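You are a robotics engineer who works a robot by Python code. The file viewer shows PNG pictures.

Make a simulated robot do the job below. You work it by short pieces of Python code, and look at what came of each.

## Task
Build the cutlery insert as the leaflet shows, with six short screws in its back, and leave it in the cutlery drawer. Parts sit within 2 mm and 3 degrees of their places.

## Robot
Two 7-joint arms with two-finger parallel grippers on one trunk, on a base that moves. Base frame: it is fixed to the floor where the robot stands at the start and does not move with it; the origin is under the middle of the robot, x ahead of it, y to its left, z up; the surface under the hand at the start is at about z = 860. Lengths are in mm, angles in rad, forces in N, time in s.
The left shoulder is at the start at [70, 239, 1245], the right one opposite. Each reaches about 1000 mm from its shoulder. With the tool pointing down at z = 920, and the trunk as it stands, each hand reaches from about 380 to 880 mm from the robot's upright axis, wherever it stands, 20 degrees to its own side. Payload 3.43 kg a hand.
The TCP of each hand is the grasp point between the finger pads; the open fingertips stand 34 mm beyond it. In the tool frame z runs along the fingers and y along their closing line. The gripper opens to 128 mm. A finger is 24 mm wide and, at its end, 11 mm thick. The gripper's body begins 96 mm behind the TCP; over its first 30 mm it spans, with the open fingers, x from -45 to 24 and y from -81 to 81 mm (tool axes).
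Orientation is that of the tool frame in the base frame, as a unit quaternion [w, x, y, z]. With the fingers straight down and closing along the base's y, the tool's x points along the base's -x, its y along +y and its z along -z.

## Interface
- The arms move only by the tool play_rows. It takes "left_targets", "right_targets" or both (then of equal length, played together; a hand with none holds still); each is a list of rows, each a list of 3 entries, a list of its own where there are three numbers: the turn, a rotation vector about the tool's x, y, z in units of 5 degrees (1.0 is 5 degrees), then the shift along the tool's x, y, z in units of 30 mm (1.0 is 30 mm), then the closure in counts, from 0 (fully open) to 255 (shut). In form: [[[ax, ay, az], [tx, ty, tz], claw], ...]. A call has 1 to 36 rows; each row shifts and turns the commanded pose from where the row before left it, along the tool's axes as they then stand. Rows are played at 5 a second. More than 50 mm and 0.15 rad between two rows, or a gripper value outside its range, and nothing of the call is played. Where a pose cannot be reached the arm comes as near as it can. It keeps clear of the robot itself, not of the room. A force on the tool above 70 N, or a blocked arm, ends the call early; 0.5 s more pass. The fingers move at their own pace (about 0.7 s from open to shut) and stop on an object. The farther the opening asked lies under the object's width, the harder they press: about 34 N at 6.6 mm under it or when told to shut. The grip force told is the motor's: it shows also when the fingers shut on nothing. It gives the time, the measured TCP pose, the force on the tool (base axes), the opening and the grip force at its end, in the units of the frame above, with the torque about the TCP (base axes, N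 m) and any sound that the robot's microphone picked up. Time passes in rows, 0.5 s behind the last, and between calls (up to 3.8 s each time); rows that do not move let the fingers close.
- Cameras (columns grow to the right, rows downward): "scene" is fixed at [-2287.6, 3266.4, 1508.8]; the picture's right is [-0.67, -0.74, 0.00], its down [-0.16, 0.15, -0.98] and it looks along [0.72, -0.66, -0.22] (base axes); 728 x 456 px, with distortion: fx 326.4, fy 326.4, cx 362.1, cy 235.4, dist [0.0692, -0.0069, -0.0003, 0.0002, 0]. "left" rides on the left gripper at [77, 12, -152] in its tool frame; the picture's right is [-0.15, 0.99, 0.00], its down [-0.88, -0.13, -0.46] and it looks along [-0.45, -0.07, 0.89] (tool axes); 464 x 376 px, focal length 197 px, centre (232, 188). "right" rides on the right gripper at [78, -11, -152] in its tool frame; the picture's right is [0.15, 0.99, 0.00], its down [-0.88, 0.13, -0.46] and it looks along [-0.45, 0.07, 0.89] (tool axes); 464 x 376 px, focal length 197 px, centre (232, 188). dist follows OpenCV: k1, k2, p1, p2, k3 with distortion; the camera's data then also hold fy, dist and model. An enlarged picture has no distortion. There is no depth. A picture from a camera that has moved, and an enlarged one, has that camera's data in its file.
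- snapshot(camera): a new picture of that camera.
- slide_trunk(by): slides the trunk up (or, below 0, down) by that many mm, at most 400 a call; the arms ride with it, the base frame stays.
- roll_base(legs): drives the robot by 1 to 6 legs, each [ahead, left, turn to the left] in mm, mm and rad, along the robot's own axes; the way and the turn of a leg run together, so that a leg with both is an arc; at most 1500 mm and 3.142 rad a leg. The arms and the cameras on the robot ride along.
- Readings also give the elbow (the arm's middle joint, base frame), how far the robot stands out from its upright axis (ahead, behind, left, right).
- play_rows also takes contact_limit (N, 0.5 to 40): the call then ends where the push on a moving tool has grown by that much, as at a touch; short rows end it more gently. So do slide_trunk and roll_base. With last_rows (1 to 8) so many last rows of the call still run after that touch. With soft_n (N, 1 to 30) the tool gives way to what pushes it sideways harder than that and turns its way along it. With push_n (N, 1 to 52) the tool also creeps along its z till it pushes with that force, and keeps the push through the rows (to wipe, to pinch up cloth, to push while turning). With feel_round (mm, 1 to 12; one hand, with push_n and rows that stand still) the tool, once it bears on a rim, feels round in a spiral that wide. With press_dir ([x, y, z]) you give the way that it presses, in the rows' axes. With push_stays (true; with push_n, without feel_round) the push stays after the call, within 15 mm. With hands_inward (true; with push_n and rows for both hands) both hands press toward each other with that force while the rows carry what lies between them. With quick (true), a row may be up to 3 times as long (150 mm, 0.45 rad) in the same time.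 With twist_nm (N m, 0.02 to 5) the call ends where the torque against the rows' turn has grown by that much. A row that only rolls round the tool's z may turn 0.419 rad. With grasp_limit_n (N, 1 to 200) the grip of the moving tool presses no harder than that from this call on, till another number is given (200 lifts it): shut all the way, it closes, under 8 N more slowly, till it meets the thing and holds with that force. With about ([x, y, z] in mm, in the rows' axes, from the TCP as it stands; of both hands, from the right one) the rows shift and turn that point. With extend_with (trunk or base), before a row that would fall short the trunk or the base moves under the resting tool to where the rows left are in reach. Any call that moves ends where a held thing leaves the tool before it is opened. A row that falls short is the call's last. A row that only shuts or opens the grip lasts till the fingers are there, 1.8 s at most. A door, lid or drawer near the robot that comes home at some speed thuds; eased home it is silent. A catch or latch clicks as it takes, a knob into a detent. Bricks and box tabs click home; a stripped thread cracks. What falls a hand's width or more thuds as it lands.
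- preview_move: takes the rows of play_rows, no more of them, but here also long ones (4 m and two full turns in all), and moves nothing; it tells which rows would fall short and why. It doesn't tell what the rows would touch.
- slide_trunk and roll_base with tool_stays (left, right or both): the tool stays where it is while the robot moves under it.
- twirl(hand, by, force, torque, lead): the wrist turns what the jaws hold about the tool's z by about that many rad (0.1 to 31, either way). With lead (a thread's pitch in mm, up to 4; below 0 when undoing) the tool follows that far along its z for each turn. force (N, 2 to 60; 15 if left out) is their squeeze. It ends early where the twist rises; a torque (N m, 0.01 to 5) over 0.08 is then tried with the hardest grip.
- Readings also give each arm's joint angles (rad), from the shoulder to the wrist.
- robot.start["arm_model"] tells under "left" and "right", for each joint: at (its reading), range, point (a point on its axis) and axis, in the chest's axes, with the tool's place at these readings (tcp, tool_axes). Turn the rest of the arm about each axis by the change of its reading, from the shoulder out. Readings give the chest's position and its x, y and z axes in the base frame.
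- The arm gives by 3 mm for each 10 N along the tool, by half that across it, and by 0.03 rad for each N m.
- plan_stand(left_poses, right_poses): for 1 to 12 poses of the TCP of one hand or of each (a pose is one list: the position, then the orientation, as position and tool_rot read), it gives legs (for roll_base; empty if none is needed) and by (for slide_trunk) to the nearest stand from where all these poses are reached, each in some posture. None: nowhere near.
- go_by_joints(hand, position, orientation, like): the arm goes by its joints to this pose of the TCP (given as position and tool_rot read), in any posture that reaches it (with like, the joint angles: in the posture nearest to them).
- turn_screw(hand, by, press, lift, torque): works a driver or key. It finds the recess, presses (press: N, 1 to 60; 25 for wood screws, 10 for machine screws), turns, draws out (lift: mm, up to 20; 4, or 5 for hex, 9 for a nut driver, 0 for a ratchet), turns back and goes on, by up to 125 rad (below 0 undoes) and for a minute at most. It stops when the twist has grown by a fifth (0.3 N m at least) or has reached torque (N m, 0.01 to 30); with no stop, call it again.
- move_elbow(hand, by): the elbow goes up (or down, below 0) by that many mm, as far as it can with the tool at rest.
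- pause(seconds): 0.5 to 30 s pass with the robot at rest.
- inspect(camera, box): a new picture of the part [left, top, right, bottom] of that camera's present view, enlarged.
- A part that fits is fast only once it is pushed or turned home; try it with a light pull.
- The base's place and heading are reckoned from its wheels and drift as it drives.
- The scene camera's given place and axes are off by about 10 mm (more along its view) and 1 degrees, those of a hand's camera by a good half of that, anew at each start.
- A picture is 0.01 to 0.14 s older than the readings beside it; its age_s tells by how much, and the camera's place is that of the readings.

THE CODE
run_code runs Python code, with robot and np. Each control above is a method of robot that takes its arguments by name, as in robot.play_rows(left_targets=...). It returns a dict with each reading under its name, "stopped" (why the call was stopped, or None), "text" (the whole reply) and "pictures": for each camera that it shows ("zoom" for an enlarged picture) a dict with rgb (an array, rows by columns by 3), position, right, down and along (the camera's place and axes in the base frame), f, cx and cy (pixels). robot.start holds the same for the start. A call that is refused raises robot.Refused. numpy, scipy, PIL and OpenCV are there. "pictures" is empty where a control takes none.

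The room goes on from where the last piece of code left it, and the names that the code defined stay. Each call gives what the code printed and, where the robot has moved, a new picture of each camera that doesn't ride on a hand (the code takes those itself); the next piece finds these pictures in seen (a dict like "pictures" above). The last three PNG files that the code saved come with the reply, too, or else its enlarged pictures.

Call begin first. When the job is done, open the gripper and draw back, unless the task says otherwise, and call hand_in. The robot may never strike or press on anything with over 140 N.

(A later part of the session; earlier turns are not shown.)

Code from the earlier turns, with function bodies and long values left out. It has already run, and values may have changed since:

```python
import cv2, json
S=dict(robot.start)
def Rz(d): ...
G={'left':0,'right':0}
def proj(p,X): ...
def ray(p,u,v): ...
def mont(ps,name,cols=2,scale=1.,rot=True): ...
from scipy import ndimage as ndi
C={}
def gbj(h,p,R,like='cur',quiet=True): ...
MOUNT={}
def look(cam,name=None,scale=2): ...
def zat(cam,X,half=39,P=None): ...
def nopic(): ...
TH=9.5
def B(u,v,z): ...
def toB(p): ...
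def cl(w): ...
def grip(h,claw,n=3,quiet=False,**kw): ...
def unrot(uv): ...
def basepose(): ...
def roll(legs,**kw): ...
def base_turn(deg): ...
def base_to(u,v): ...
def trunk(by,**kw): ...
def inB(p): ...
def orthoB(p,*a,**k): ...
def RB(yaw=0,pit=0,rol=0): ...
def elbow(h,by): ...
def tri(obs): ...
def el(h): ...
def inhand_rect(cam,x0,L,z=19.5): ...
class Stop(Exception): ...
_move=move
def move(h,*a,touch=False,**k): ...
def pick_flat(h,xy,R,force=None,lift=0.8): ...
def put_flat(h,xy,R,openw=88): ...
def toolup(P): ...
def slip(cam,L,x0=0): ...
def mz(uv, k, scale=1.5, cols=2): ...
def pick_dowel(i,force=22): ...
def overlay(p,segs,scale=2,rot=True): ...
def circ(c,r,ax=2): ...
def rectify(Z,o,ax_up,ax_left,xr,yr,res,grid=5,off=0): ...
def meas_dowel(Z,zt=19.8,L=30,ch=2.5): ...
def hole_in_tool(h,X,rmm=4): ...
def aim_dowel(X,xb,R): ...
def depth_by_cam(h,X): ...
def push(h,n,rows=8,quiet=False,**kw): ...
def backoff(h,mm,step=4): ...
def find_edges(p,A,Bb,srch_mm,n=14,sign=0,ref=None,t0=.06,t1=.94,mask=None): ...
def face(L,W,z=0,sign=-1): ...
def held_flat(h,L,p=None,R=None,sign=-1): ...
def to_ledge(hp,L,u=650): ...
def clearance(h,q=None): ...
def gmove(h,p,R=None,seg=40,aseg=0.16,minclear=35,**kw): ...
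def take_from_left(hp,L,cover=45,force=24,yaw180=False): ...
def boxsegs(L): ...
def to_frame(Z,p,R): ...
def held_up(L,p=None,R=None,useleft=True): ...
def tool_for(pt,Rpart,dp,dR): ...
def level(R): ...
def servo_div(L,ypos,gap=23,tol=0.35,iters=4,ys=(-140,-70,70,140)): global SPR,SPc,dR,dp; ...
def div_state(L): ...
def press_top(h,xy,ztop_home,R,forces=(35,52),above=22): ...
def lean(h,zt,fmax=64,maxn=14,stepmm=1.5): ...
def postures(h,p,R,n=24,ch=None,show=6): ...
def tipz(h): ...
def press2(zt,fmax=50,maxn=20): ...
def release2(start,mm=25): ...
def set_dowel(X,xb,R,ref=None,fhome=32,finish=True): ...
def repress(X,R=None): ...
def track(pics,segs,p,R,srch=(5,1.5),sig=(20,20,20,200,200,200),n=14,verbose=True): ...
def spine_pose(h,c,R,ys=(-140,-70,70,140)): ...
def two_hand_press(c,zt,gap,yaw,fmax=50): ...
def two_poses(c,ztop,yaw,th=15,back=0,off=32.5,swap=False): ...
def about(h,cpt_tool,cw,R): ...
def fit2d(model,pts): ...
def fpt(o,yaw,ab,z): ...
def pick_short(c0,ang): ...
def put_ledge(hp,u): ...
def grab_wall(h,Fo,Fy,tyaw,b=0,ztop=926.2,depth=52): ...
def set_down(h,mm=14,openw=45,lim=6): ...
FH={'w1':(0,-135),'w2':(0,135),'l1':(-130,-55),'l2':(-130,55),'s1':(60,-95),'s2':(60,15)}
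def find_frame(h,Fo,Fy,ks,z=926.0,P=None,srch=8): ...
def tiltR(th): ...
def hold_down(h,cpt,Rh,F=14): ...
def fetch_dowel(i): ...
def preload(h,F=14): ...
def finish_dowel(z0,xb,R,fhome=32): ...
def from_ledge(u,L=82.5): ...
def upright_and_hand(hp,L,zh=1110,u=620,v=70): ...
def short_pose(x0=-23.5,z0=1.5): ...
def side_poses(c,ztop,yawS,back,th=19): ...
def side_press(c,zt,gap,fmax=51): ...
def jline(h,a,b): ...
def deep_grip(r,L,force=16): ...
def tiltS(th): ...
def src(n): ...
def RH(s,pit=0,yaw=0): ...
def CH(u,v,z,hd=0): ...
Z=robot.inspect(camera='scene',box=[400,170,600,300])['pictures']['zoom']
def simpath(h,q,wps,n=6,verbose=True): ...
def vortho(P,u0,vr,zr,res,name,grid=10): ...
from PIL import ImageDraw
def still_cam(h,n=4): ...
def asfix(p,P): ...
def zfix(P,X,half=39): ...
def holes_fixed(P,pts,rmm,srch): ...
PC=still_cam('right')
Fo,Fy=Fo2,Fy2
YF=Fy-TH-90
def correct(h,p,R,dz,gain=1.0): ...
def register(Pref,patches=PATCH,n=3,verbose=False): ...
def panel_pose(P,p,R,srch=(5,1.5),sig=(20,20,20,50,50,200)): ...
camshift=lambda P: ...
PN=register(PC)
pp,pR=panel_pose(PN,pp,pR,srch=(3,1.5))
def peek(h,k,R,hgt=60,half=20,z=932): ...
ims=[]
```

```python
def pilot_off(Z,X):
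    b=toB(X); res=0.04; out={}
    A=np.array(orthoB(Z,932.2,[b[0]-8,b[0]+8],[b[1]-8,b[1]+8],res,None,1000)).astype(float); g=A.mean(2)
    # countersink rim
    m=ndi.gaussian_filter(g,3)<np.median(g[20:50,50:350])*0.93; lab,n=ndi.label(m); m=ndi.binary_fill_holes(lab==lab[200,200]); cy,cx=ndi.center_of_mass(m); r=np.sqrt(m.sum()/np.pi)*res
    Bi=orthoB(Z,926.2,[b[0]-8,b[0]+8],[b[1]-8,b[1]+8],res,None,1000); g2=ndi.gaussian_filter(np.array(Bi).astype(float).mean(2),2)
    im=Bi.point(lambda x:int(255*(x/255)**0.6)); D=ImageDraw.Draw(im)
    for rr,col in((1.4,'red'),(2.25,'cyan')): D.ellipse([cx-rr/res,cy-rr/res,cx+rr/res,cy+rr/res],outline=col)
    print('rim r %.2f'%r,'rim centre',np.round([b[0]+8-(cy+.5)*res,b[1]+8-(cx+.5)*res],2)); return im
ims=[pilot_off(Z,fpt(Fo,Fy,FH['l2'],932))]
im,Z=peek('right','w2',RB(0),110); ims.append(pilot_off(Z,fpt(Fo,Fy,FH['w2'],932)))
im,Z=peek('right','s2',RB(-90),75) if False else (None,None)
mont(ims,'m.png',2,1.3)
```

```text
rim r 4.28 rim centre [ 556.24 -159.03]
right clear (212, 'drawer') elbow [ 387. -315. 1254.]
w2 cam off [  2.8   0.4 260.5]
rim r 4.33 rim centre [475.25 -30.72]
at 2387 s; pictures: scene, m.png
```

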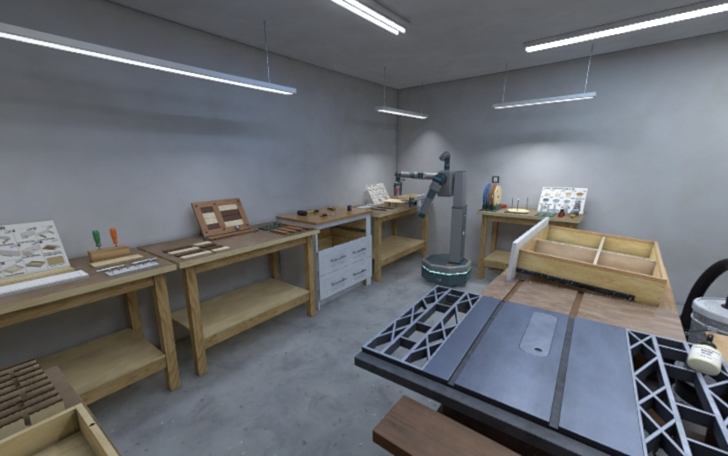

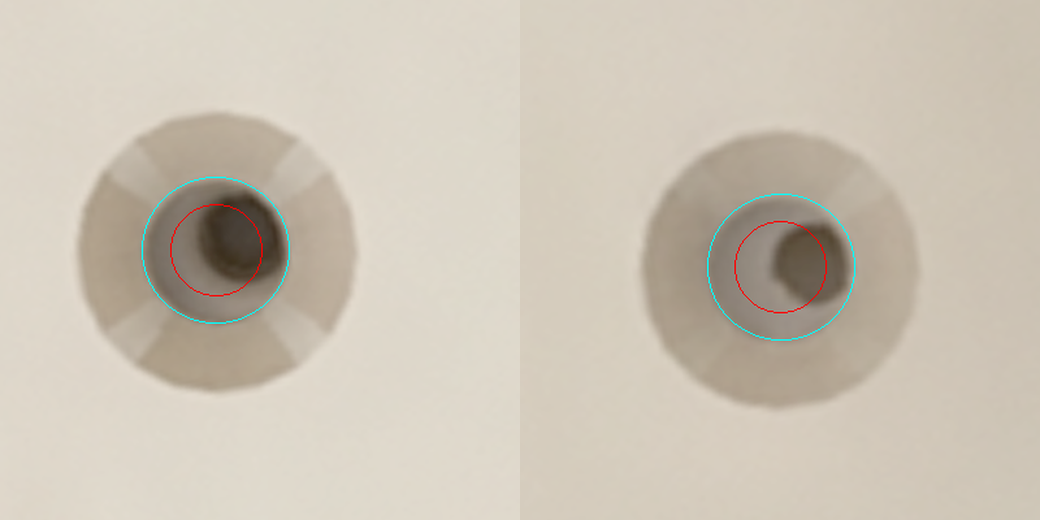

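```python
gmove('right',B(625,-75,1125),RB(0)); move('right',hold=3)
PN=register(PC,verbose=True); pp,pR=panel_pose(PN,pp,pR,srch=(3,1.5))
# true pose of the frame in this view, from the look through the holes
Fo=(pp+B(0.22,-0.70,0)-Rz(Fy)@[-35,0,0])[:2]; Fy=np.degrees(np.arctan2(pR[1,0],pR[0,0]))+0.14; Fo=(pp+B(0.22,-0.70,0)-Rz(Fy)@[-35,0,0])[:2]
print(toB([*Fo,0]),Fy-TH)
move('left',d=[0,0,1.2],hold=1)
grip('left',255,n=7,grasp_limit_n=20)
PN=register(PC); pp,pR=panel_pose(PN,pp,pR,srch=(3,1.5))
def worst(p,R):
    e=[(p+R@[FH[k][0]+35,FH[k][1],0]-fpt(Fo,Fy,FH[k],0))[:2] for k in FH]; return np.linalg.norm(e,axis=1).max()
for it in range(7):
    w=worst(pp,pR); print('worst %.2f'%w)
    if w<0.35: break
    correct('left',pp,pR,0,0.6)
    PN=register(PC); pp,pR=panel_pose(PN,pp,pR,srch=(3,1.5))
print(worst(pp,pR)); nopic()
```

```text
right clear (261, 'drawer') elbow [ 384. -305. 1304.]
[722. 197. 876.] cc 0.624 [-1.08 -1.31] 0.11
[720. 345. 876.] cc 0.998 [-0.42 -1.39] 0.18
[500. 197. 876.] cc 0.964 [-0.43 -1.49] 0.11
[ 752. -357.  955.] cc 0.998 [-0.04 -1.62] 0.4
[ 600. -357.  955.] cc 1.000 [-0.02 -1.63] 0.0
[600. 270. 866.] cc 0.996 [-0.55 -1.45] 0.51
[905. -60. 880.] cc 0.985 [ 0.08 -0.43] 0.05
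[ 905. -250.  880.] cc 0.985 [-0.25 -0.36] 0.06
[815. 370. 872.] cc 0.998 [-0.46 -1.29] 0.46
camera moved [ 6.22 -3.34  1.64] [6.8 8.1 1.9] rms px 0.151 8
 track shift [-1.65 -0.95 -0.48] turn deg [ 0.46 -0.34  0.09] inl [33, 32, 28, 62] of 160 mad 0.01
panel off (u,v,z) [ 0.82 -1.18 -0.02] tilt about u,v / yaw [ 0.44  0.49 -0.02] ref residual 
[611.45304645 -32.05287415   0.        ] 90.33054767456561
[left t=2394] p=[496.4, 17.0, 931.6] err=[ 1.4 -1.2  0.4] [4. 4. 4.] F=[-0.19, -0.35, 0.08] T=[-0.06, 0.07, -0.11] w=6.0 g=20.3
    stops so far: 1
camera moved [ 5.99 -3.07  1.64] [6.4 7.7 1.5] rms px 0.143 8
 track shift [0.23 0.03 0.52] turn deg [ 0.15 -0.09  0.25] inl [32, 32, 28, 62] of 161 mad 0.01
panel off (u,v,z) [-0.25  0.92  0.51] tilt about u,v / yaw [0.53 0.64 0.11] ref residual 
worst 1.23
[left t=2395] p=[496.4, 17.0, 931.6] err=[ 1.2 -0.8  0.4] [4. 4. 5.] F=[-0.38, -0.62, 0.06] T=[-0.08, 0.06, -0.06] w=6.0 g=20.2
    stops so far: 1
camera moved [ 5.88 -3.1   1.62] [6.4 7.5 1.7] rms px 0.140 8
 track shift [-0.05  0.03  0.02] turn deg [-0.01 -0.02  0.02] inl [32, 31, 28, 62] of 160 mad 0.01
panel off (u,v,z) [-0.27  0.88  0.52] tilt about u,v / yaw [0.55 0.64 0.13] ref residual 
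worst 1.23
[left t=2396] p=[496.7, 17.1, 931.1] err=[ 1.3 -0.4 -0.1] [2. 2. 7.] F=[-0.26, 0.17, 0.22] T=[-0.08, 0.01, -0.11] w=6.0 g=20.5
    stops so far: 1
camera moved [ 6.14 -3.2   1.65] [6.6 8.  1.8] rms px 0.150 8
 track shift [ 0.11 -0.48 -0.3 ] turn deg [-0.07  0.06  0.03] inl [32, 32, 28, 62] of 162 mad 0.01
panel off (u,v,z) [0.21 0.99 0.22] tilt about u,v / yaw [0.49 0.57 0.15] ref residual 
worst 1.36
[left t=2397] p=[496.9, 16.0, 929.9] err=[ 1.5 -1.  -1.3] [3. 3. 3.] F=[0.03, 0.69, 0.31] T=[0.02, 0.04, 0.1] w=6.0 g=20.3
    stops so far: 1
camera moved [ 5.72 -2.64  1.63] [6.  7.3 1.6] rms px 0.139 8
 track shift [-0.83 -0.19  0.3 ] turn deg [ 0.04 -0.01 -0.23] inl [35, 31, 28, 62] of 158 mad 0.01
panel off (u,v,z) [0.41 0.16 0.51] tilt about u,v / yaw [ 0.5   0.61 -0.07] ref residual 
worst 0.57
[left t=2398] p=[496.9, 15.9, 930.0] err=[ 1.7 -0.9 -1.2] [3. 3. 2.] F=[-0.11, 0.21, 0.16] T=[0.02, 0.04, 0.12] w=6.0 g=20.8
    stops so far: 1
camera moved [ 6.03 -3.05  1.6 ] [6.4 7.6 1.6] rms px 0.142 8
 track shift [-0.25 -0.13  0.  ] turn deg [ 0.03 -0.03 -0.01] inl [35, 31, 28, 62] of 157 mad 0.01
panel off (u,v,z) [ 0.54 -0.09  0.51] tilt about u,v / yaw [ 0.53  0.65 -0.08] ref residual 
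worst 0.71
[left t=2399] p=[496.2, 14.7, 929.0] err=[ 1.3 -2.  -2.2] [2. 0. 5.] F=[0.43, 0.52, -0.26] T=[-0.18, 0.09, 0.02] w=6.0 g=20.7
    stops so far: 1
camera moved [ 6.07 -3.14  1.62] [6.5 7.8 1.7] rms px 0.145 8
 track shift [-0.22  0.31 -0.44] turn deg [-0.18  0.09  0.08] inl [36, 31, 28, 62] of 159 mad 0.02
panel off (u,v,z) [ 0.23 -0.31  0.07] tilt about u,v / yaw [ 0.45  0.47 -0.01] ref residual 
worst 0.40
[left t=2400] p=[495.6, 16.1, 929.0] err=[ 0.9 -0.8 -2.2] [ 5. -1.  4.] F=[0.37, 0.34, -0.06] T=[-0.19, 0.11, 0.03] w=6.0 g=20.3
    stops so far: 1
camera moved [ 5.92 -3.1   1.57] [6.5 7.5 1.8] rms px 0.138 8
 track shift [0.32 0.75 0.2 ] turn deg [ 0.04 -0.06 -0.05] inl [36, 31, 28, 62] of 159 mad 0.01
panel off (u,v,z) [-0.53  0.01  0.28] tilt about u,v / yaw [ 0.51  0.51 -0.06] ref residual 
worst 0.63
[left t=2401] p=[495.9, 16.5, 929.2] err=[ 0.9 -0.3 -2. ] [ 4.  2. -0.] F=[-0.69, -0.3, -0.31] T=[-0.17, 0.15, -0.05] w=6.0 g=20.8
    stops so far: 1
camera moved [ 5.84 -3.05  1.6 ] [6.3 7.4 1.6] rms px 0.138 8
 track shift [ 0.15 -0.29  0.13] turn deg [ 0.03 -0.02 -0.13] inl [35, 31, 28, 62] of 157 mad 0.01
panel off (u,v,z) [-0.23  0.16  0.41] tilt about u,v / yaw [ 0.53  0.54 -0.19] ref residual 
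0.6512640650825452
at 2401 s; pictures: scene, n.png
```

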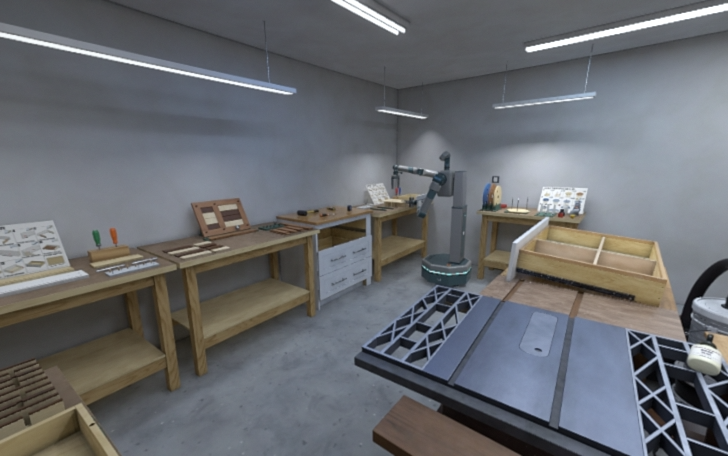

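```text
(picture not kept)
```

```python
for it in range(6):
    w=worst(pp,pR); print('worst %.2f'%w)
    if w<0.42: break
    correct('left',pp,pR,0,0.45)
    PN=register(PC); pp,pR=panel_pose(PN,pp,pR,srch=(3,1.5))
print(worst(pp,pR))
grip('left',cl(16),n=4,grasp_limit_n=200)
PN=register(PC); pp,pR=panel_pose(PN,pp,pR,srch=(3,1.5)); print(worst(pp,pR))
ims=[]
for k,hg in (('l2',75),('w2',110)):
    im,Z=peek('right',k,RB(0),hg); ims.append(pilot_off(Z,fpt(Fo,Fy,FH[k],932)))
mont(ims,'m.png',2,1.3)
```

```text
worst 0.65
[left t=2402] p=[495.9, 16.5, 929.3] err=[ 0.7 -0.1 -1.9] [ 4.  2. -2.] F=[-0.13, 0.2, -0.03] T=[-0.17, 0.1, -0.04] w=6.0 g=20.4
    stops so far: 1
camera moved [ 5.86 -2.97  1.61] [6.3 7.4 1.8] rms px 0.145 8
 track shift [ 0.   -0.08  0.04] turn deg [ 0.02 -0.01  0.01] inl [35, 31, 28, 62] of 157 mad 0.01
panel off (u,v,z) [-0.15  0.16  0.45] tilt about u,v / yaw [ 0.54  0.56 -0.18] ref residual 
worst 0.59
[left t=2403] p=[496.0, 16.5, 929.2] err=[ 0.7  0.1 -2. ] [ 4.  2. -1.] F=[-0.19, 0.11, -0.33] T=[-0.18, 0.15, -0.01] w=6.0 g=20.7
    stops so far: 1
camera moved [ 5.93 -3.17  1.56] [6.5 7.5 1.9] rms px 0.144 8
 track shift [-0.08 -0.07 -0.07] turn deg [ 0.   -0.01  0.02] inl [35, 31, 28, 62] of 158 mad 0.01
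panel off (u,v,z) [-0.09  0.08  0.38] tilt about u,v / yaw [ 0.55  0.56 -0.16] ref residual 
worst 0.46
[left t=2404] p=[495.9, 15.7, 929.0] err=[ 0.6 -0.5 -2.2] [ 3.  1. -1.] F=[-0.19, -0.09, 0.16] T=[-0.14, 0.05, -0.09] w=6.0 g=20.6
    stops so far: 1
camera moved [ 6.31 -3.3   1.56] [6.7 8.1 2. ] rms px 0.149 8
 track shift [-0.11  0.04 -0.18] turn deg [0.02 0.06 0.28] inl [35, 32, 28, 62] of 160 mad 0.01
panel off (u,v,z) [-0.12 -0.03  0.19] tilt about u,v / yaw [0.49 0.58 0.12] ref residual 
worst 0.37
0.37302706459104307
[left t=2406] p=[496.2, 16.4, 930.9] err=[ 0.9  0.2 -0.3] [ 2.  0. -0.] F=[-0.14, -0.02, -0.13] T=[0.02, -0.01, -0.03] w=16.0 g=0.1
    stops so far: 1
camera moved [ 5.74 -3.04  1.61] [6.4 7.3 1.8] rms px 0.134 8
 track shift [ 0.03  0.23 -0.16] turn deg [-0.14  0.08  0.01] inl [36, 31, 28, 62] of 158 mad 0.01
panel off (u,v,z) [-0.36 -0.    0.03] tilt about u,v / yaw [0.41 0.44 0.13] ref residual 
0.6122783427629152
right clear (215, 'drawer') elbow [ 376. -378. 1256.]
l2 cam off [2.200e+00 2.000e-01 2.266e+02]
rim r 4.28 rim centre [ 557.   -160.34]
right clear (212, 'drawer') elbow [ 390. -320. 1252.]
w2 cam off [  1.2   2.4 260.4]
rim r 4.30 rim centre [475.73 -31.78]
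at 2414 s; pictures: scene, m.png
```

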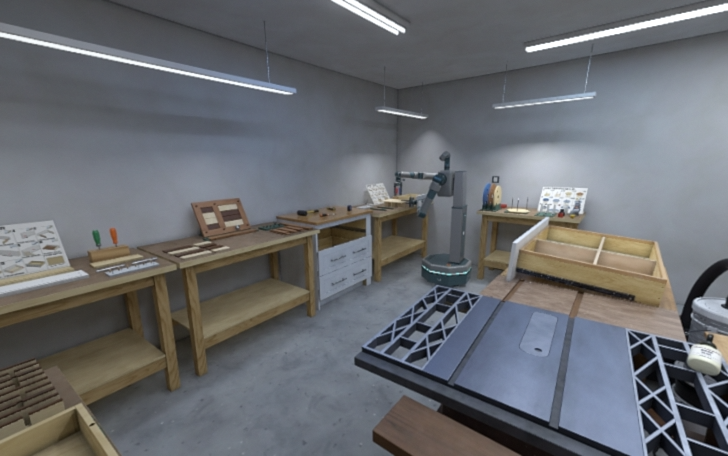

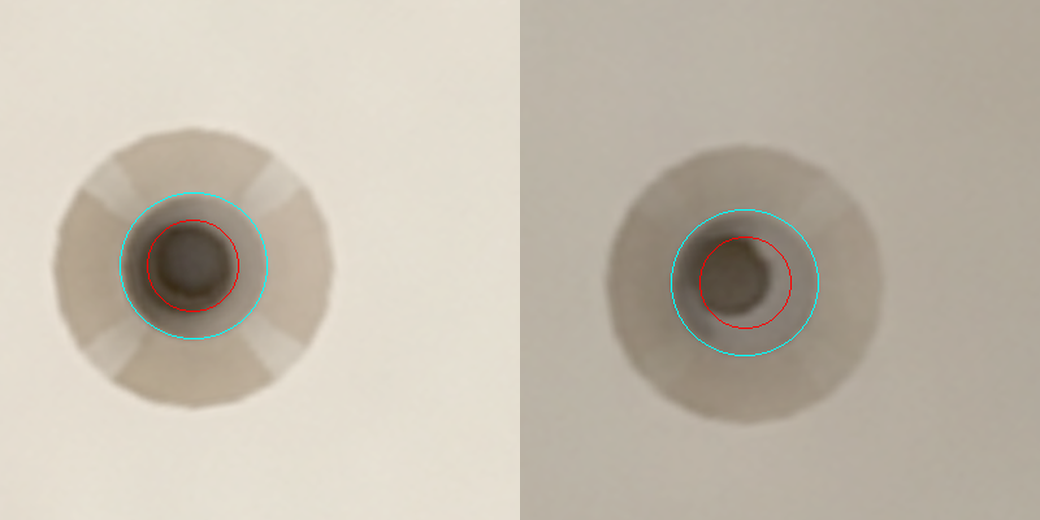

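```python
gmove('right',B(520,-260,1200),RB(0))
uh=Rz(TH+YF)@[1,0,0]
move('left',d=-uh*100+[0,0,-1],step=5,contact_limit=2.5,quiet=False)
gmove('left',B(370,0,1080),RH(-80,0)); print(S['left_joint angles'])
gbj('left',B(420,150,1150),RB(0),like=[1.8,0.9,-1.5,2.0,-1.3,1.7,-1.8]); print(S['left_joint angles'],toB(S['left_elbow']))
Pl=look('left');Pr=look('right');mont([Pl,Pr],'m.png',2,1.5)
```

```text
right clear (233, 'wallR') elbow [ 308. -507. 1353.]
[left t=2426] p=[398.2, -0.8, 930.0] err=[ 1.4 -0.1 -0.2] [4. 4. 2.] F=[-0.4, 0.1, -0.4] T=[-0.02, 0.01, 0.01] w=16.0 g=0.1
    stops so far: 1
left clear (264, 'bench') elbow [ 61. 236. 851.]
[0.389, 0.11, -1.089, 2.402, -0.827, -1.438, 2.129]
[1.768, 0.522, -1.454, 1.747, -1.365, 1.751, -2.03] [ 242.44271778  430.28653081 1322.4       ]
at 2439 s; pictures: scene, m.png
```

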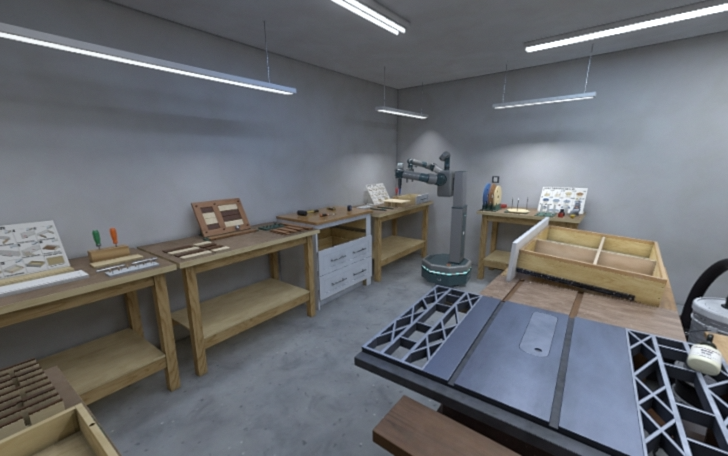

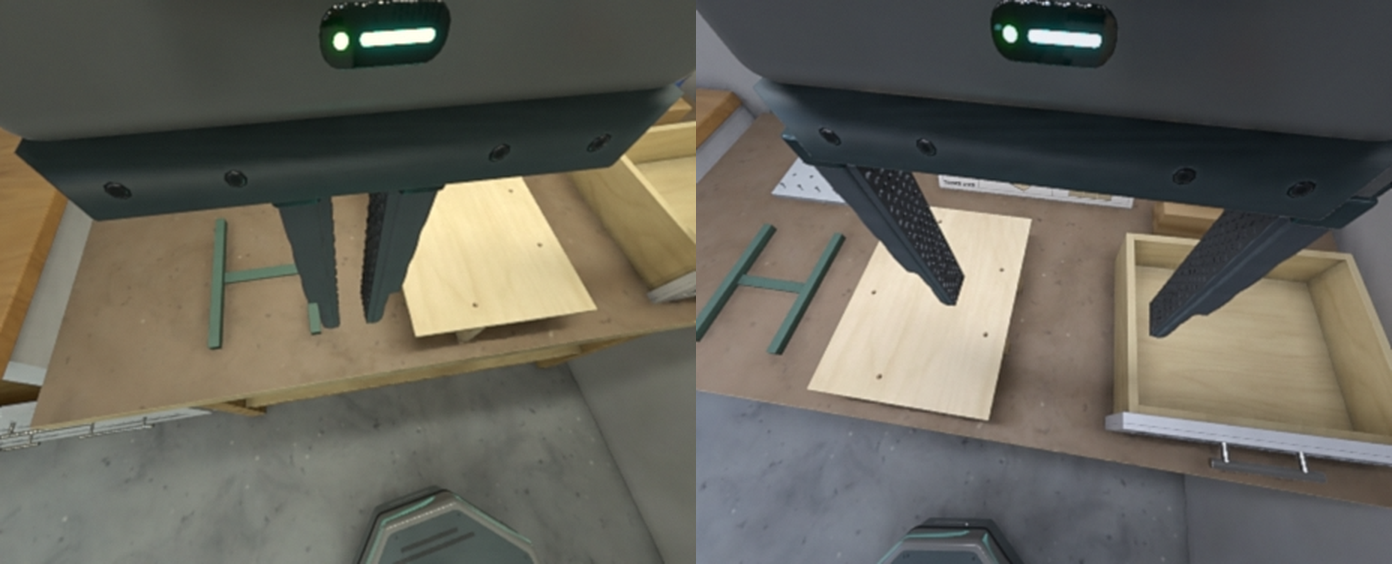

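```python
gmove('right',B(400,-260,1200),RB(0))
base_to(80,-15); base_turn(-10); trunk(60)
for h in C: print(h,toB(C[h][0]).round(0),toB(S[h+'_elbow']).round(0))
gmove('right',B(560,-420,1220),RB(-20))
G['left']=cl(40)
gmove('left',B(820,260,1000),RB(0)); move('left',hold=3)
Pl=look('left','l.png')
orthoB(Pl,882.8,[790,900],[130,400],0.25,'o.png',20)
```

```text
right clear (182, 'wallR') elbow [ 268. -563. 1357.]
base [87.6, 0.3, 0.306] [ 86. -14.   0.] stopped None out [640.0, 299.0, 495.0, 632.0]
    stops so far: 1
base [81.6, 0.8, -0.018] [ 81. -13.   0.] stopped None out [639.0, 299.0, 497.0, 631.0]
    stops so far: 1
trunk [89.5, -1.0, 1301.2] None
right [ 534. -383. 1262.] [ 312. -623. 1414.]
left [ 6.840e+02 -1.000e+00  1.208e+03] [ 602.  324. 1379.]
right clear (107, 'wallR') elbow [ 303. -635. 1386.]
left clear (225, 'leaflet') elbow [ 545.  457. 1269.]
at 2460 s; pictures: scene, l.png, o.png
```

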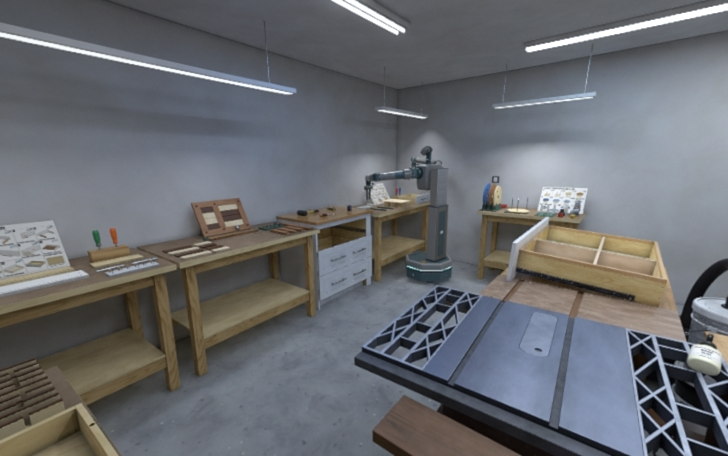

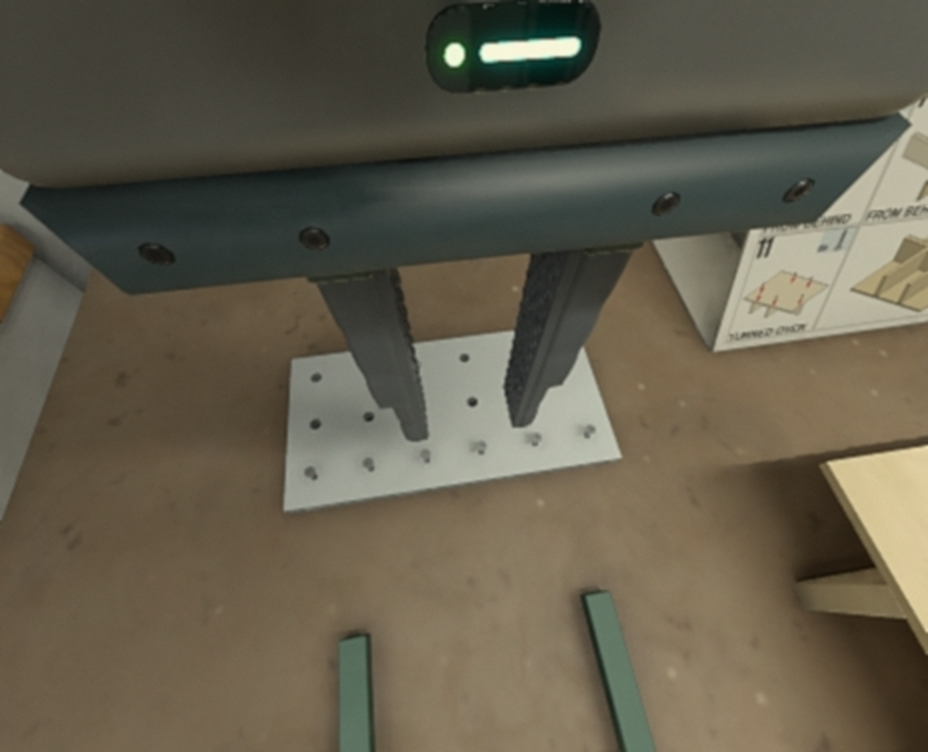

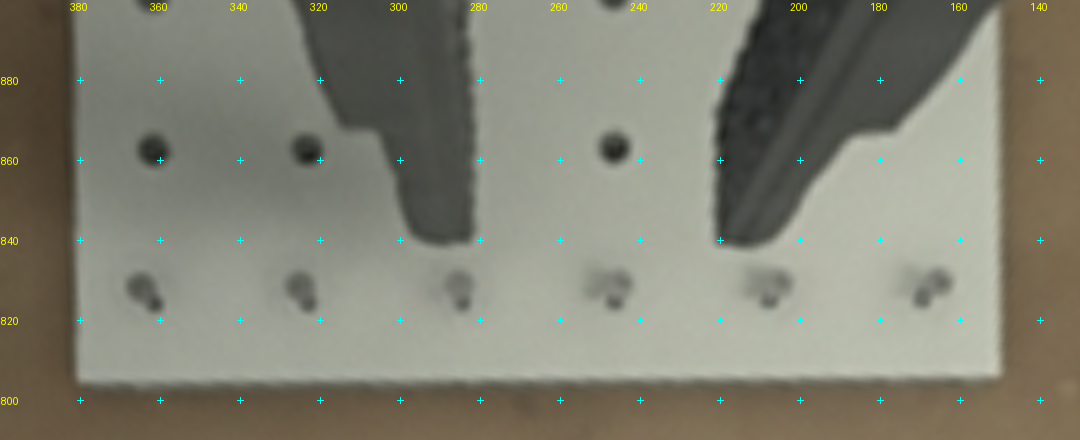

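```python
SCR=[(829.6-0.3*i,165.3+39.85*i) for i in range(6)]
u,v=SCR[0]
move('left',B(u,v,960),RB(0),claw=cl(24)); move('left',B(u,v,932),step=8,hold=3)
Pa=look('left'); Za=zat('left',B(u,v,880),30,Pa)
move('left',B(u+60,v+25,950),step=15,hold=3)
Pb=look('left'); Zb=zat('left',B(u,v,880),30,Pb)
ia=orthoB(Za,882.8,[u-12,u+12],[v-12,v+12],0.05,None,4); ib=orthoB(Zb,882.8,[u-12,u+12],[v-12,v+12],0.05,None,4)
mont([Za,Zb,ia,ib],'m.png',2,1.3)
```

```text
at 2465 s; pictures: scene, m.png
```

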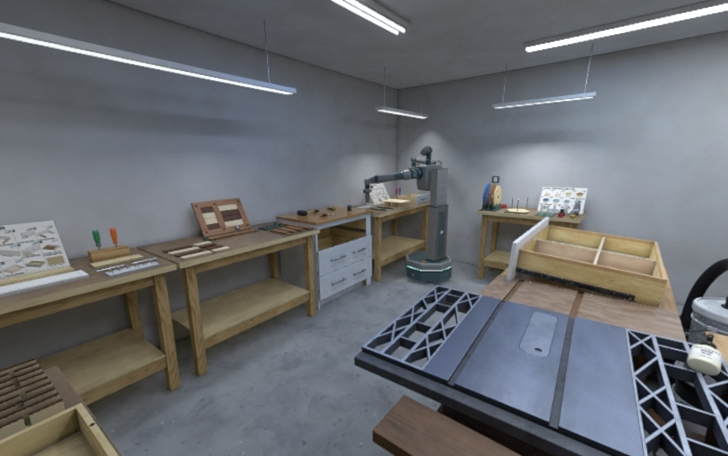

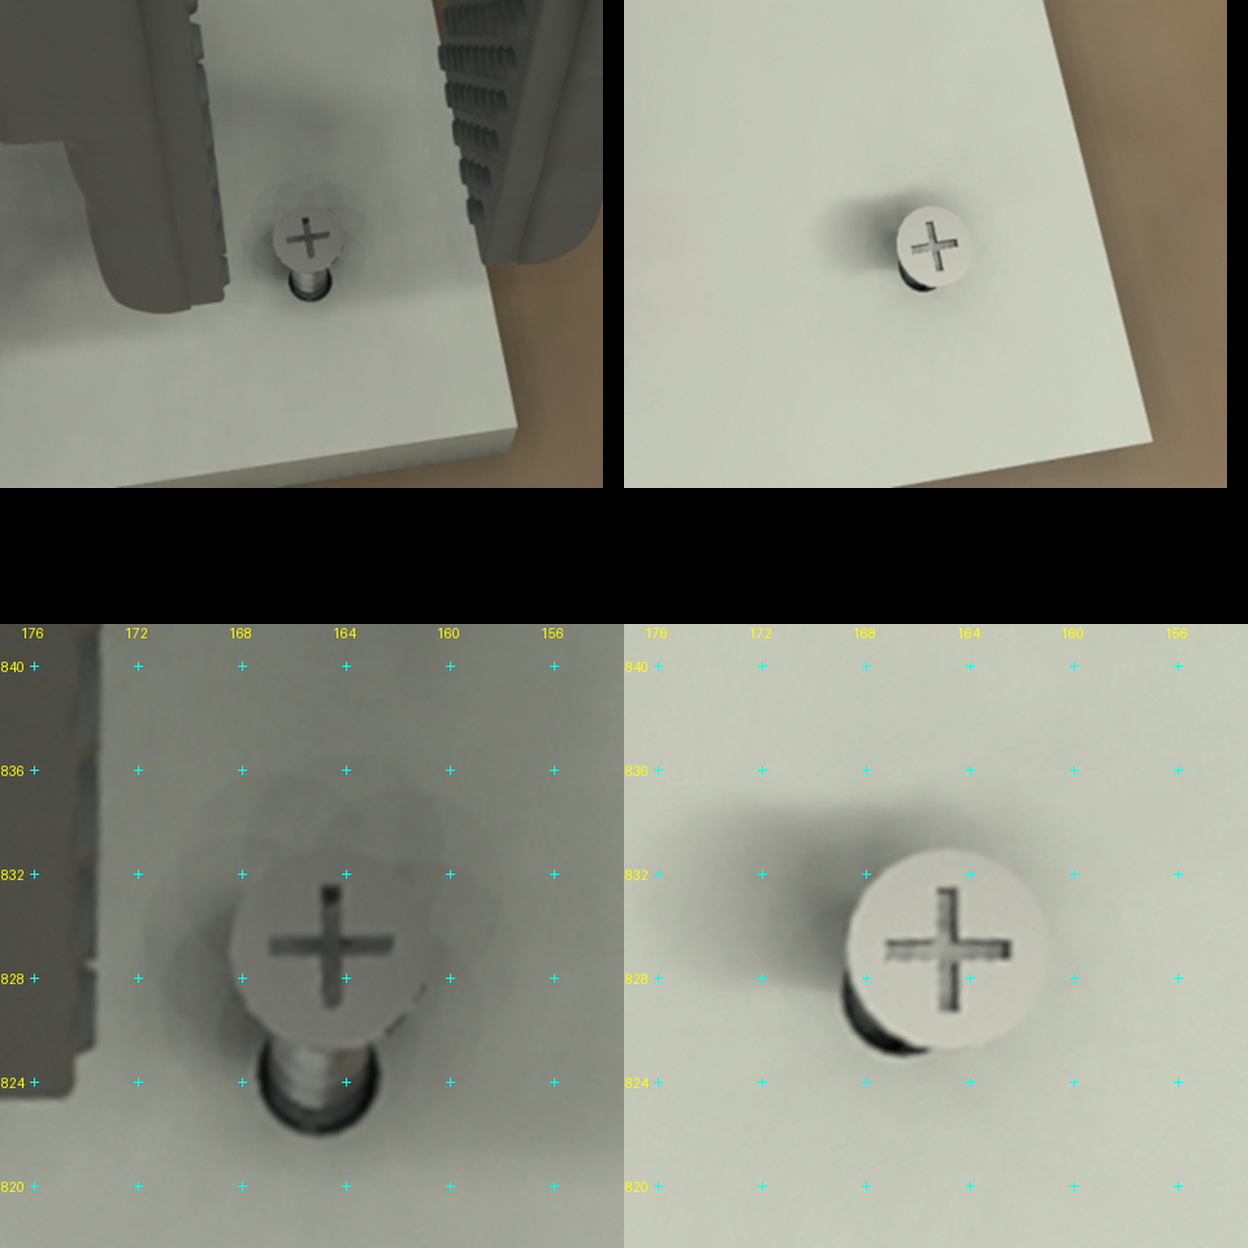

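```python
def find_cross(Z,X,srch=4,res=0.08):
    b=toB(X); W=srch+4.5
    g=np.array(orthoB(Z,X[2],[b[0]-W,b[0]+W],[b[1]-W,b[1]+W],res,None,5000)).astype('f4').mean(2)
    n=int(3.3/res); yy,xx=np.mgrid[-n:n+1,-n:n+1]*res; mask=(np.hypot(xx,yy)<3.3).astype('f4'); best=(-2,)
    for a in np.radians(np.arange(0,90,5)):
        p=xx*np.cos(a)+yy*np.sin(a); q=-xx*np.sin(a)+yy*np.cos(a)
        t=ndi.gaussian_filter(1-(((abs(p)<2.4)&(abs(q)<0.42))|((abs(q)<2.4)&(abs(p)<0.42))).astype('f4'),1.5)
        r=np.nan_to_num(cv2.matchTemplate(g,t,cv2.TM_CCOEFF_NORMED,mask=mask),posinf=0,neginf=0); k=np.unravel_index(r.argmax(),r.shape)
        if r[k]>best[0]: best=(r[k],k,np.degrees(a))
    k=best[1]; return B(b[0]+W-(k[0]+n+.5)*res,b[1]+W-(k[1]+n+.5)*res,X[2]),best[0],best[2]
def pick_screw(i,force=12,zt=910):
    u,v=SCR[i]; X=B(u,v,882.8); R=RB(0)
    gmove('left',B(u,v,max(975,min(C['left'][0][2],1010))),R,claw=cl(22)); move('left',B(u,v,928),step=10,hold=3)
    P=look('left'); Z=zat('left',X,30,P); W,sc,an=find_cross(Z,X); t=Z['tR'].T@(W-Z['tp'])
    print('cross',toB(W).round(2),'score %.2f'%sc,'in tool',t.round(2))
    if sc<0.55: raise Stop('no cross')
    off=Z['tR']@[t[0],t[1]+0.4,0]; off[2]=0
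    c=C['left'][0]+off; move('left',[c[0],c[1],zt],step=2.5,contact_limit=3,hold=1)
    grip('left',cl(12),n=2,quiet=True)
    grip('left',255,n=7,grasp_limit_n=force)
    zg=S['left_position'][2]
    move('left',d=[0,0,14],step=2,contact_limit=6)
    move('left',d=[0,0,30],step=10,hold=2,quiet=False); return zg
zg=pick_screw(0); print(zg)
P=look('left'); Z=zat('left',P['tp']+P['tR']@[0,0,36],22,P); ZS0=Z
mont([overlay(Z,[[P['tp']+P['tR']@[0,-0.4,z] for z in (27.2,47.2)],[P['tp']+P['tR']@[0,y,47.2] for y in (-3,3)],[P['tp']+P['tR']@[0,y,27.2] for y in (-3,3)]],2)],'m.png',1)
```

```text
left clear (142, 'leaflet') elbow [ 579.  394. 1256.]
cross [829.1 165.6 882.8] score 0.95 in tool [ 0.49 -0.19 45.63]
[left t=2473] p=[791.3, 298.8, 912.9] err=[ 0.9 -1.3  2.9] [ 2.  0. -2.] F=[0.06, 0.34, 0.28] T=[0.01, 0.01, 0.0] w=6.7 g=17.6
    stops so far: 1
[left t=2476] p=[791.1, 298.7, 956.7] err=[ 0.7 -1.4  2.7] [ 0.  0. -2.] F=[-0.36, -0.22, 0.28] T=[0.03, -0.01, -0.02] w=6.4 g=16.0
    stops so far: 1
912.9
at 2476 s; pictures: scene, m.png
```

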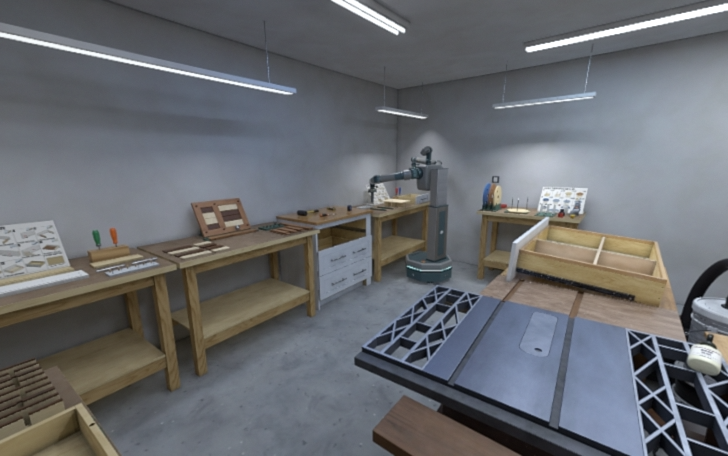

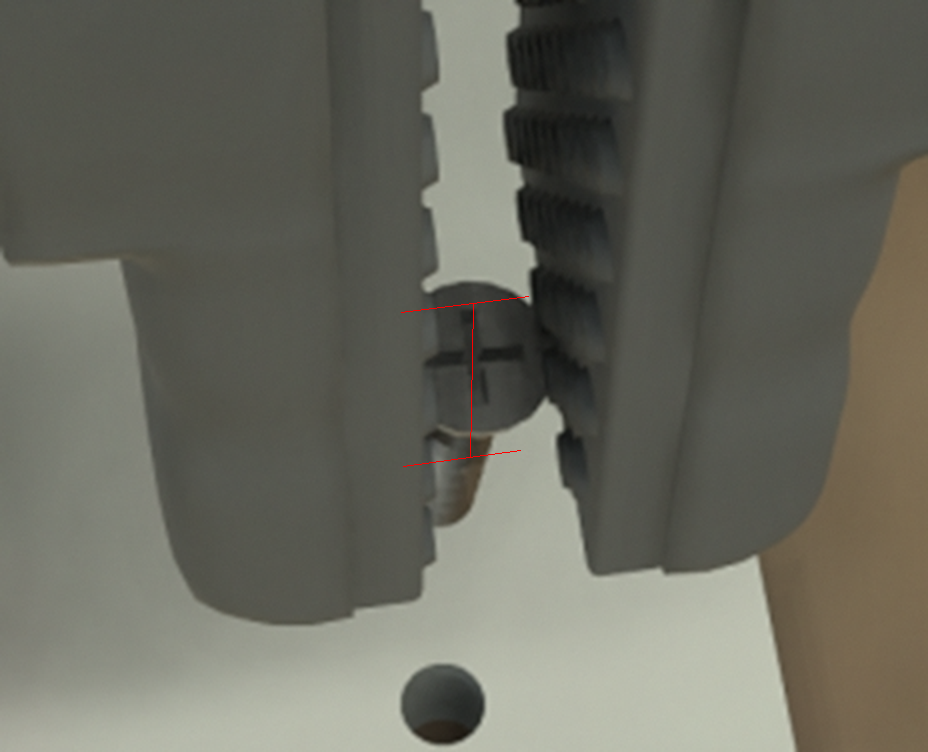

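```python
def toolray(Z,px,py,scale=2,rot=True):
    u,v=(464-px/scale,376-py/scale) if rot else (px/scale,py/scale)
    o=Z['tR'].T@(Z['position']-Z['tp']); d=Z['tR'].T@ray(Z,u,v); return o,d
for nm,px,zs in [('head',(473,357),(29,30,31)),('tipend',(444,524),(46,48,50,52,55)),('tipc',(447,505),(46,48,50,52,55))]:
    o,d=toolray(ZS0,*px); print(nm,[(o+d*(z-o[2])/d[2]).round(2).tolist() for z in zs])
P=look('left'); Z=zat('left',P['tp']+P['tR']@[0,0,36],22,P)
Pr=look('right'); Zr=zat('right',P['tp']+P['tR']@[0,0,40],39,Pr); print(proj(Pr,P['tp']))
mont([Z,Zr],'m.png',2,1.5)
```

```text
head [[1.93, -0.1, 29.0], [1.53, -0.17, 30.0], [1.12, -0.24, 31.0]]
tipend [[3.78, 1.49, 46.0], [3.06, 1.38, 48.0], [2.34, 1.27, 50.0], [1.62, 1.17, 52.0], [0.54, 1.0, 55.0]]
tipc [[2.8, 1.2, 46.0], [2.07, 1.09, 48.0], [1.34, 0.98, 50.0], [0.61, 0.86, 52.0], [-0.48, 0.7, 55.0]]
(array([485.83433376, 195.19681076]), np.float64(479.4388458224281))
at 2476 s; pictures: m.png
```

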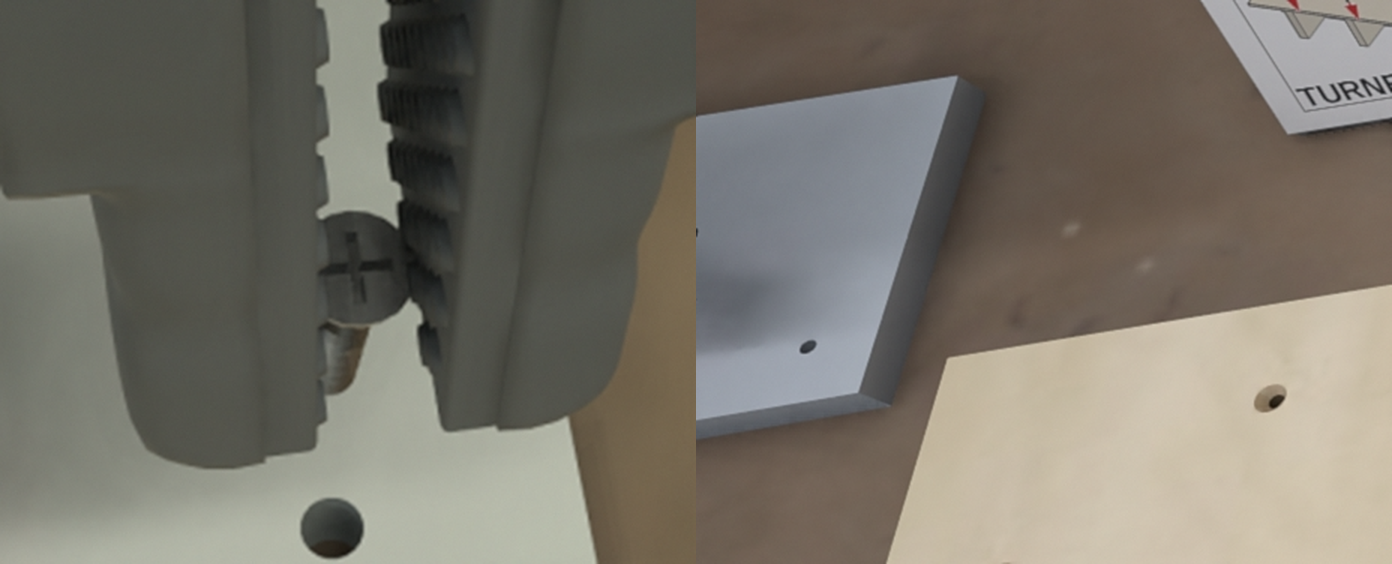

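```python
def find_sink(Z,X,srch=5,res=0.08):
    b=toB(X); W=srch+7
    g=np.array(orthoB(Z,X[2],[b[0]-W,b[0]+W],[b[1]-W,b[1]+W],res,None,5000)).astype('f4').mean(2); g=ndi.gaussian_filter(g,1.2)
    gy,gx=np.gradient(np.log(g+5)); gm=np.hypot(gx,gy); k=np.minimum(1,0.02/(gm+1e-9)); gx*=k; gy*=k
    n=int(5/res); yy,xx=np.mgrid[-n:n+1,-n:n+1]*res; r=np.hypot(xx,yy)+1e-9; ring=np.exp(-((r-4.3)/0.15)**2); ring/=ring.sum()
    sc=cv2.matchTemplate(gx.astype('f4'),(ring*xx/r).astype('f4'),cv2.TM_CCORR)+cv2.matchTemplate(gy.astype('f4'),(ring*yy/r).astype('f4'),cv2.TM_CCORR)
    k=np.unravel_index(sc.argmax(),sc.shape); return B(b[0]+W-(k[0]+n+.5)*res,b[1]+W-(k[1]+n+.5)*res,X[2]),sc[k]/0.02
def find_panel(h,ks=None,srch=14,P=None):
    global Fo,Fy
    P=look(h) if P is None else P; A=[];W=[]
    for k in ks or FH:
        X=fpt(Fo,Fy,FH[k],932.2); w,sc=find_sink(zat(h,X,39,P),X,srch); print(k,toB(w).round(1),'%.2f'%sc,end='; ')
        if sc>0.35: A.append(FH[k]);W.append(w)
    o,y,res=fit2d(A,W); print('\npanel',toB([*o,0]).round(2),'yaw %.2f'%(y-TH),'res',np.abs(res).max().round(2))
    if np.abs(res).max()<0.8 and len(A)>=3: Fo,Fy=o,y
    else: raise Stop('bad fit')
move('left',B(800,150,1050),step=25); gmove('left',B(700,-60,1090),RB(0)); move('left',hold=2,quiet=False)
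P=look('left','l.png'); find_panel('left',P=P)
```

```text
left clear (272, 'leaflet') elbow [ 622.  270. 1305.]
[left t=2485] p=[700.8, 54.8, 1090.3] err=[ 0.5 -1.6  0.3] [ 2.  0. -2.] F=[-0.18, 0.01, 0.06] T=[0.03, -0.02, 0.0] w=6.4 g=17.0
    stops so far: 1
w1 [746.3 -33.3 932.2] 0.97; w2 [492.5 -16.8 932.2] 0.00; l1 [ 666.6 -163.3  932.2] 0.92; l2 [ 556.9 -163.4  932.2] 0.90; s1 [706.2  26.7 932.2] 0.96; s2 [596.3  26.3 932.2] 0.93; 
panel [611.39 -33.49   0.  ] yaw 90.13 res 0.2
at 2485 s; pictures: scene, l.png
```

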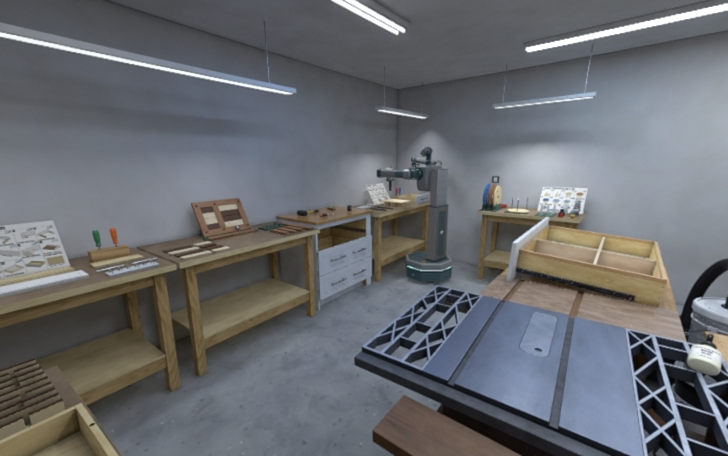

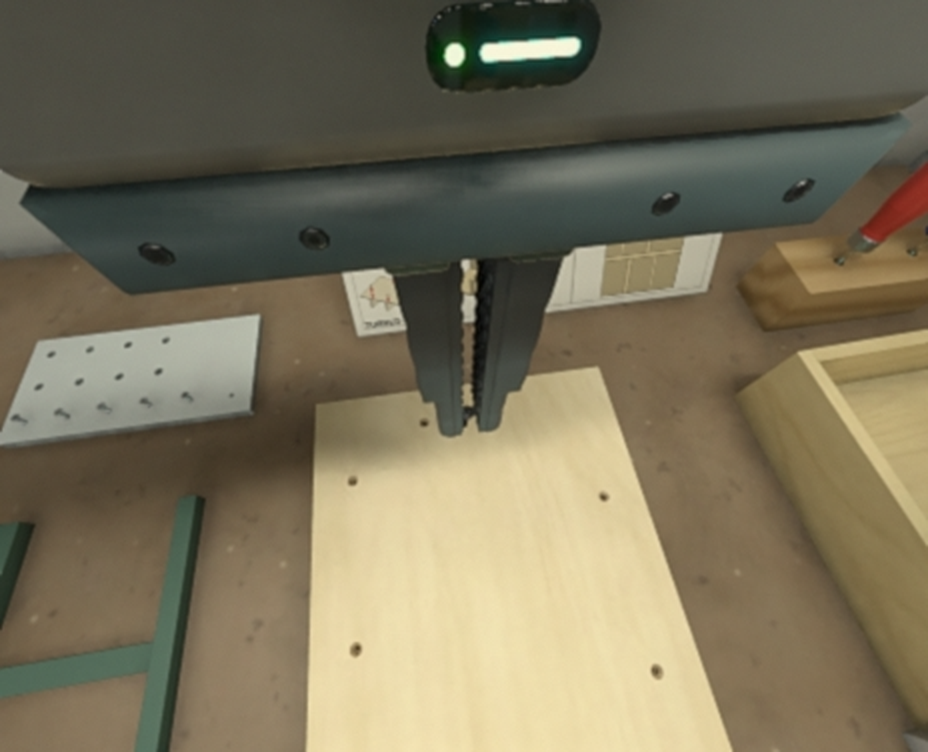

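```python
def aim_screw(k,tip,R=None):
    R=RB(0) if R is None else R; X=fpt(Fo,Fy,FH[k],932.2); tip=np.array(tip,float)
    p=X-R@[tip[0],tip[1],0]
    gmove('left',p+[0,0,120],R); move('left',p+[0,0,84],R,step=10,hold=3)
    P=look('left'); Z=zat('left',X,30,P); W,sc=find_sink(Z,X,3); t=Z['tR'].T@(W-Z['tp'])
    print('hole',toB(W).round(2),'%.2f'%sc,'in tool',t.round(2))
    if sc<0.4: raise Stop('no hole')
    off=Z['tR']@[t[0]-tip[0],t[1]-tip[1],0]; off[2]=0
    return C['left'][0]+off,W
def shot(X=None,half=22):
    P=look('left'); return zat('left',P['tp']+P['tR']@[0,0,40],half,P)
c,W=aim_screw('w1',(1.3,0.8)); Z0=shot()
_move('left',[c[0],c[1],990],step=4,contact_limit=2,hold=2,quiet=False); Z1=shot()
print(Z1['tR'].T@(W-Z1['tp']))
mont([Z0,Z1],'m.png',2,1.5)
```

```text
left clear (210, 'leaflet') elbow [ 616.  279. 1285.]
hole [745.63 -33.22 932.2 ] 0.95 in tool [ 1.    1.76 85.13]
[left t=2490] p=[742.8, 88.2, 992.6] err=[-0.4 -2.7  2.6] [ 2.  0. -4.] F=[0.43, -0.46, -0.56] T=[-0.04, 0.0, 0.0] w=6.4 g=16.2
    stops so far: 1
[ 1.47071999  2.07699026 61.03079334]
at 2491 s; pictures: scene, m.png
```

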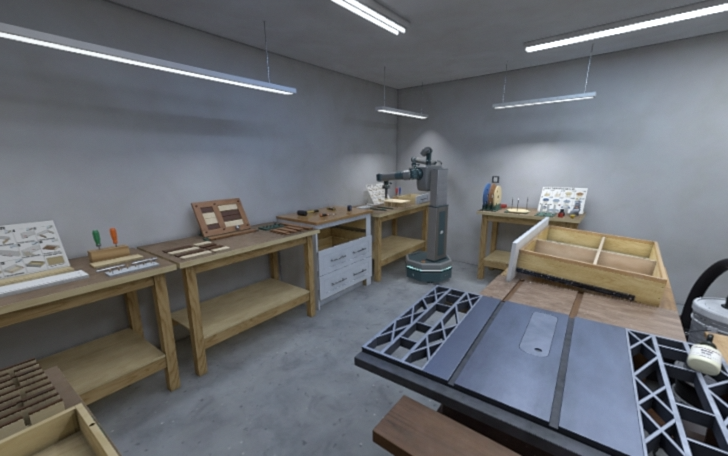

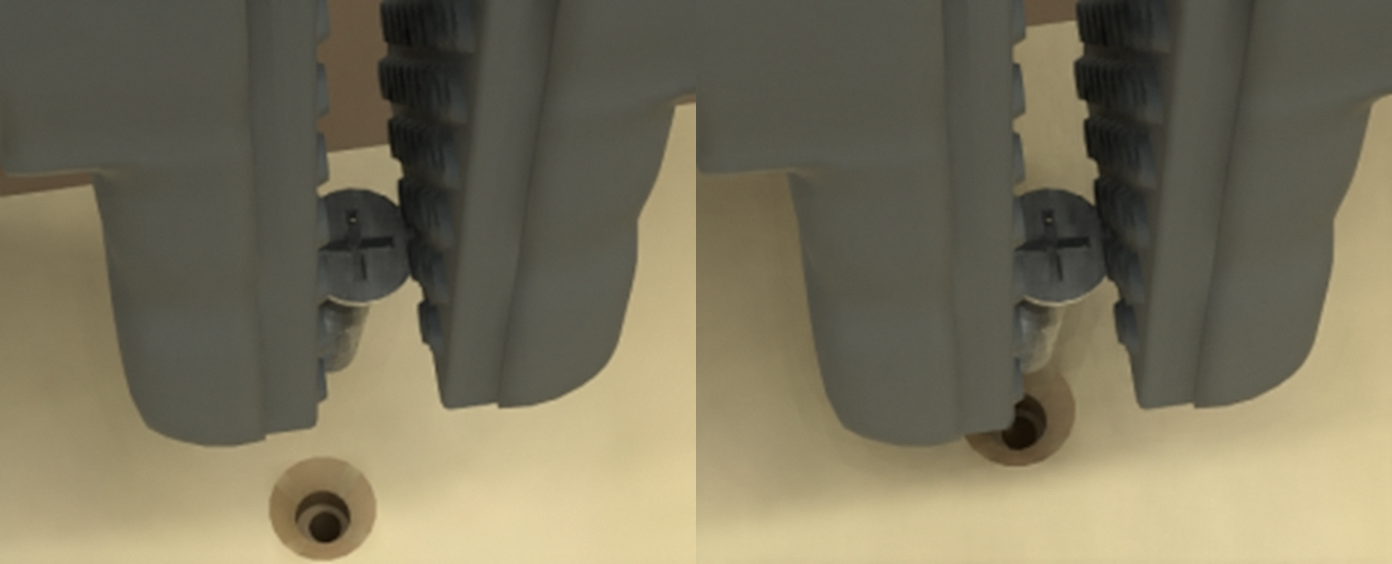

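```python
def trim(W,tip,n=3,tol=0.5,dz=0):
    for i in range(n):
        P=look('left'); t=P['tR'].T@(W-P['tp']); off=P['tR']@[t[0]-tip[0],t[1]-tip[1],0]; off[2]=0; print('  hole in tool',t.round(2))
        if np.linalg.norm(off)<tol: break
        move('left',d=off*0.8+[0,0,dz],hold=2)
trim(W,(1.3,0.8),dz=-1)
r=_move('left',[*C['left'][0][:2],968],step=0.8,contact_limit=2.0,quiet=False); Z1=shot()
print(Z1['tR'].T@(W-Z1['tp']))
mont([Z1],'m.png',1,2)
```

```text
hole in tool [ 1.47  2.08 61.03]
  hole in tool [ 1.68  0.65 58.59]
[left t=2495] p=[742.5, 90.5, 978.0] err=[-0.4 -1.4  0. ] [ 0.  0. -4.] F=[0.1, -1.9, -0.9] T=[-0.06, -0.07, -0.01] w=6.6 g=17.5
    stops so far: 1
    stopped in row 19 (left hand): the force on the tool changed by as much as was asked; the commanded pose now lies on the row's line, as far along as the tool got
[ 1.65817001  0.31505697 46.53184293]
at 2495 s; pictures: scene, m.png
```

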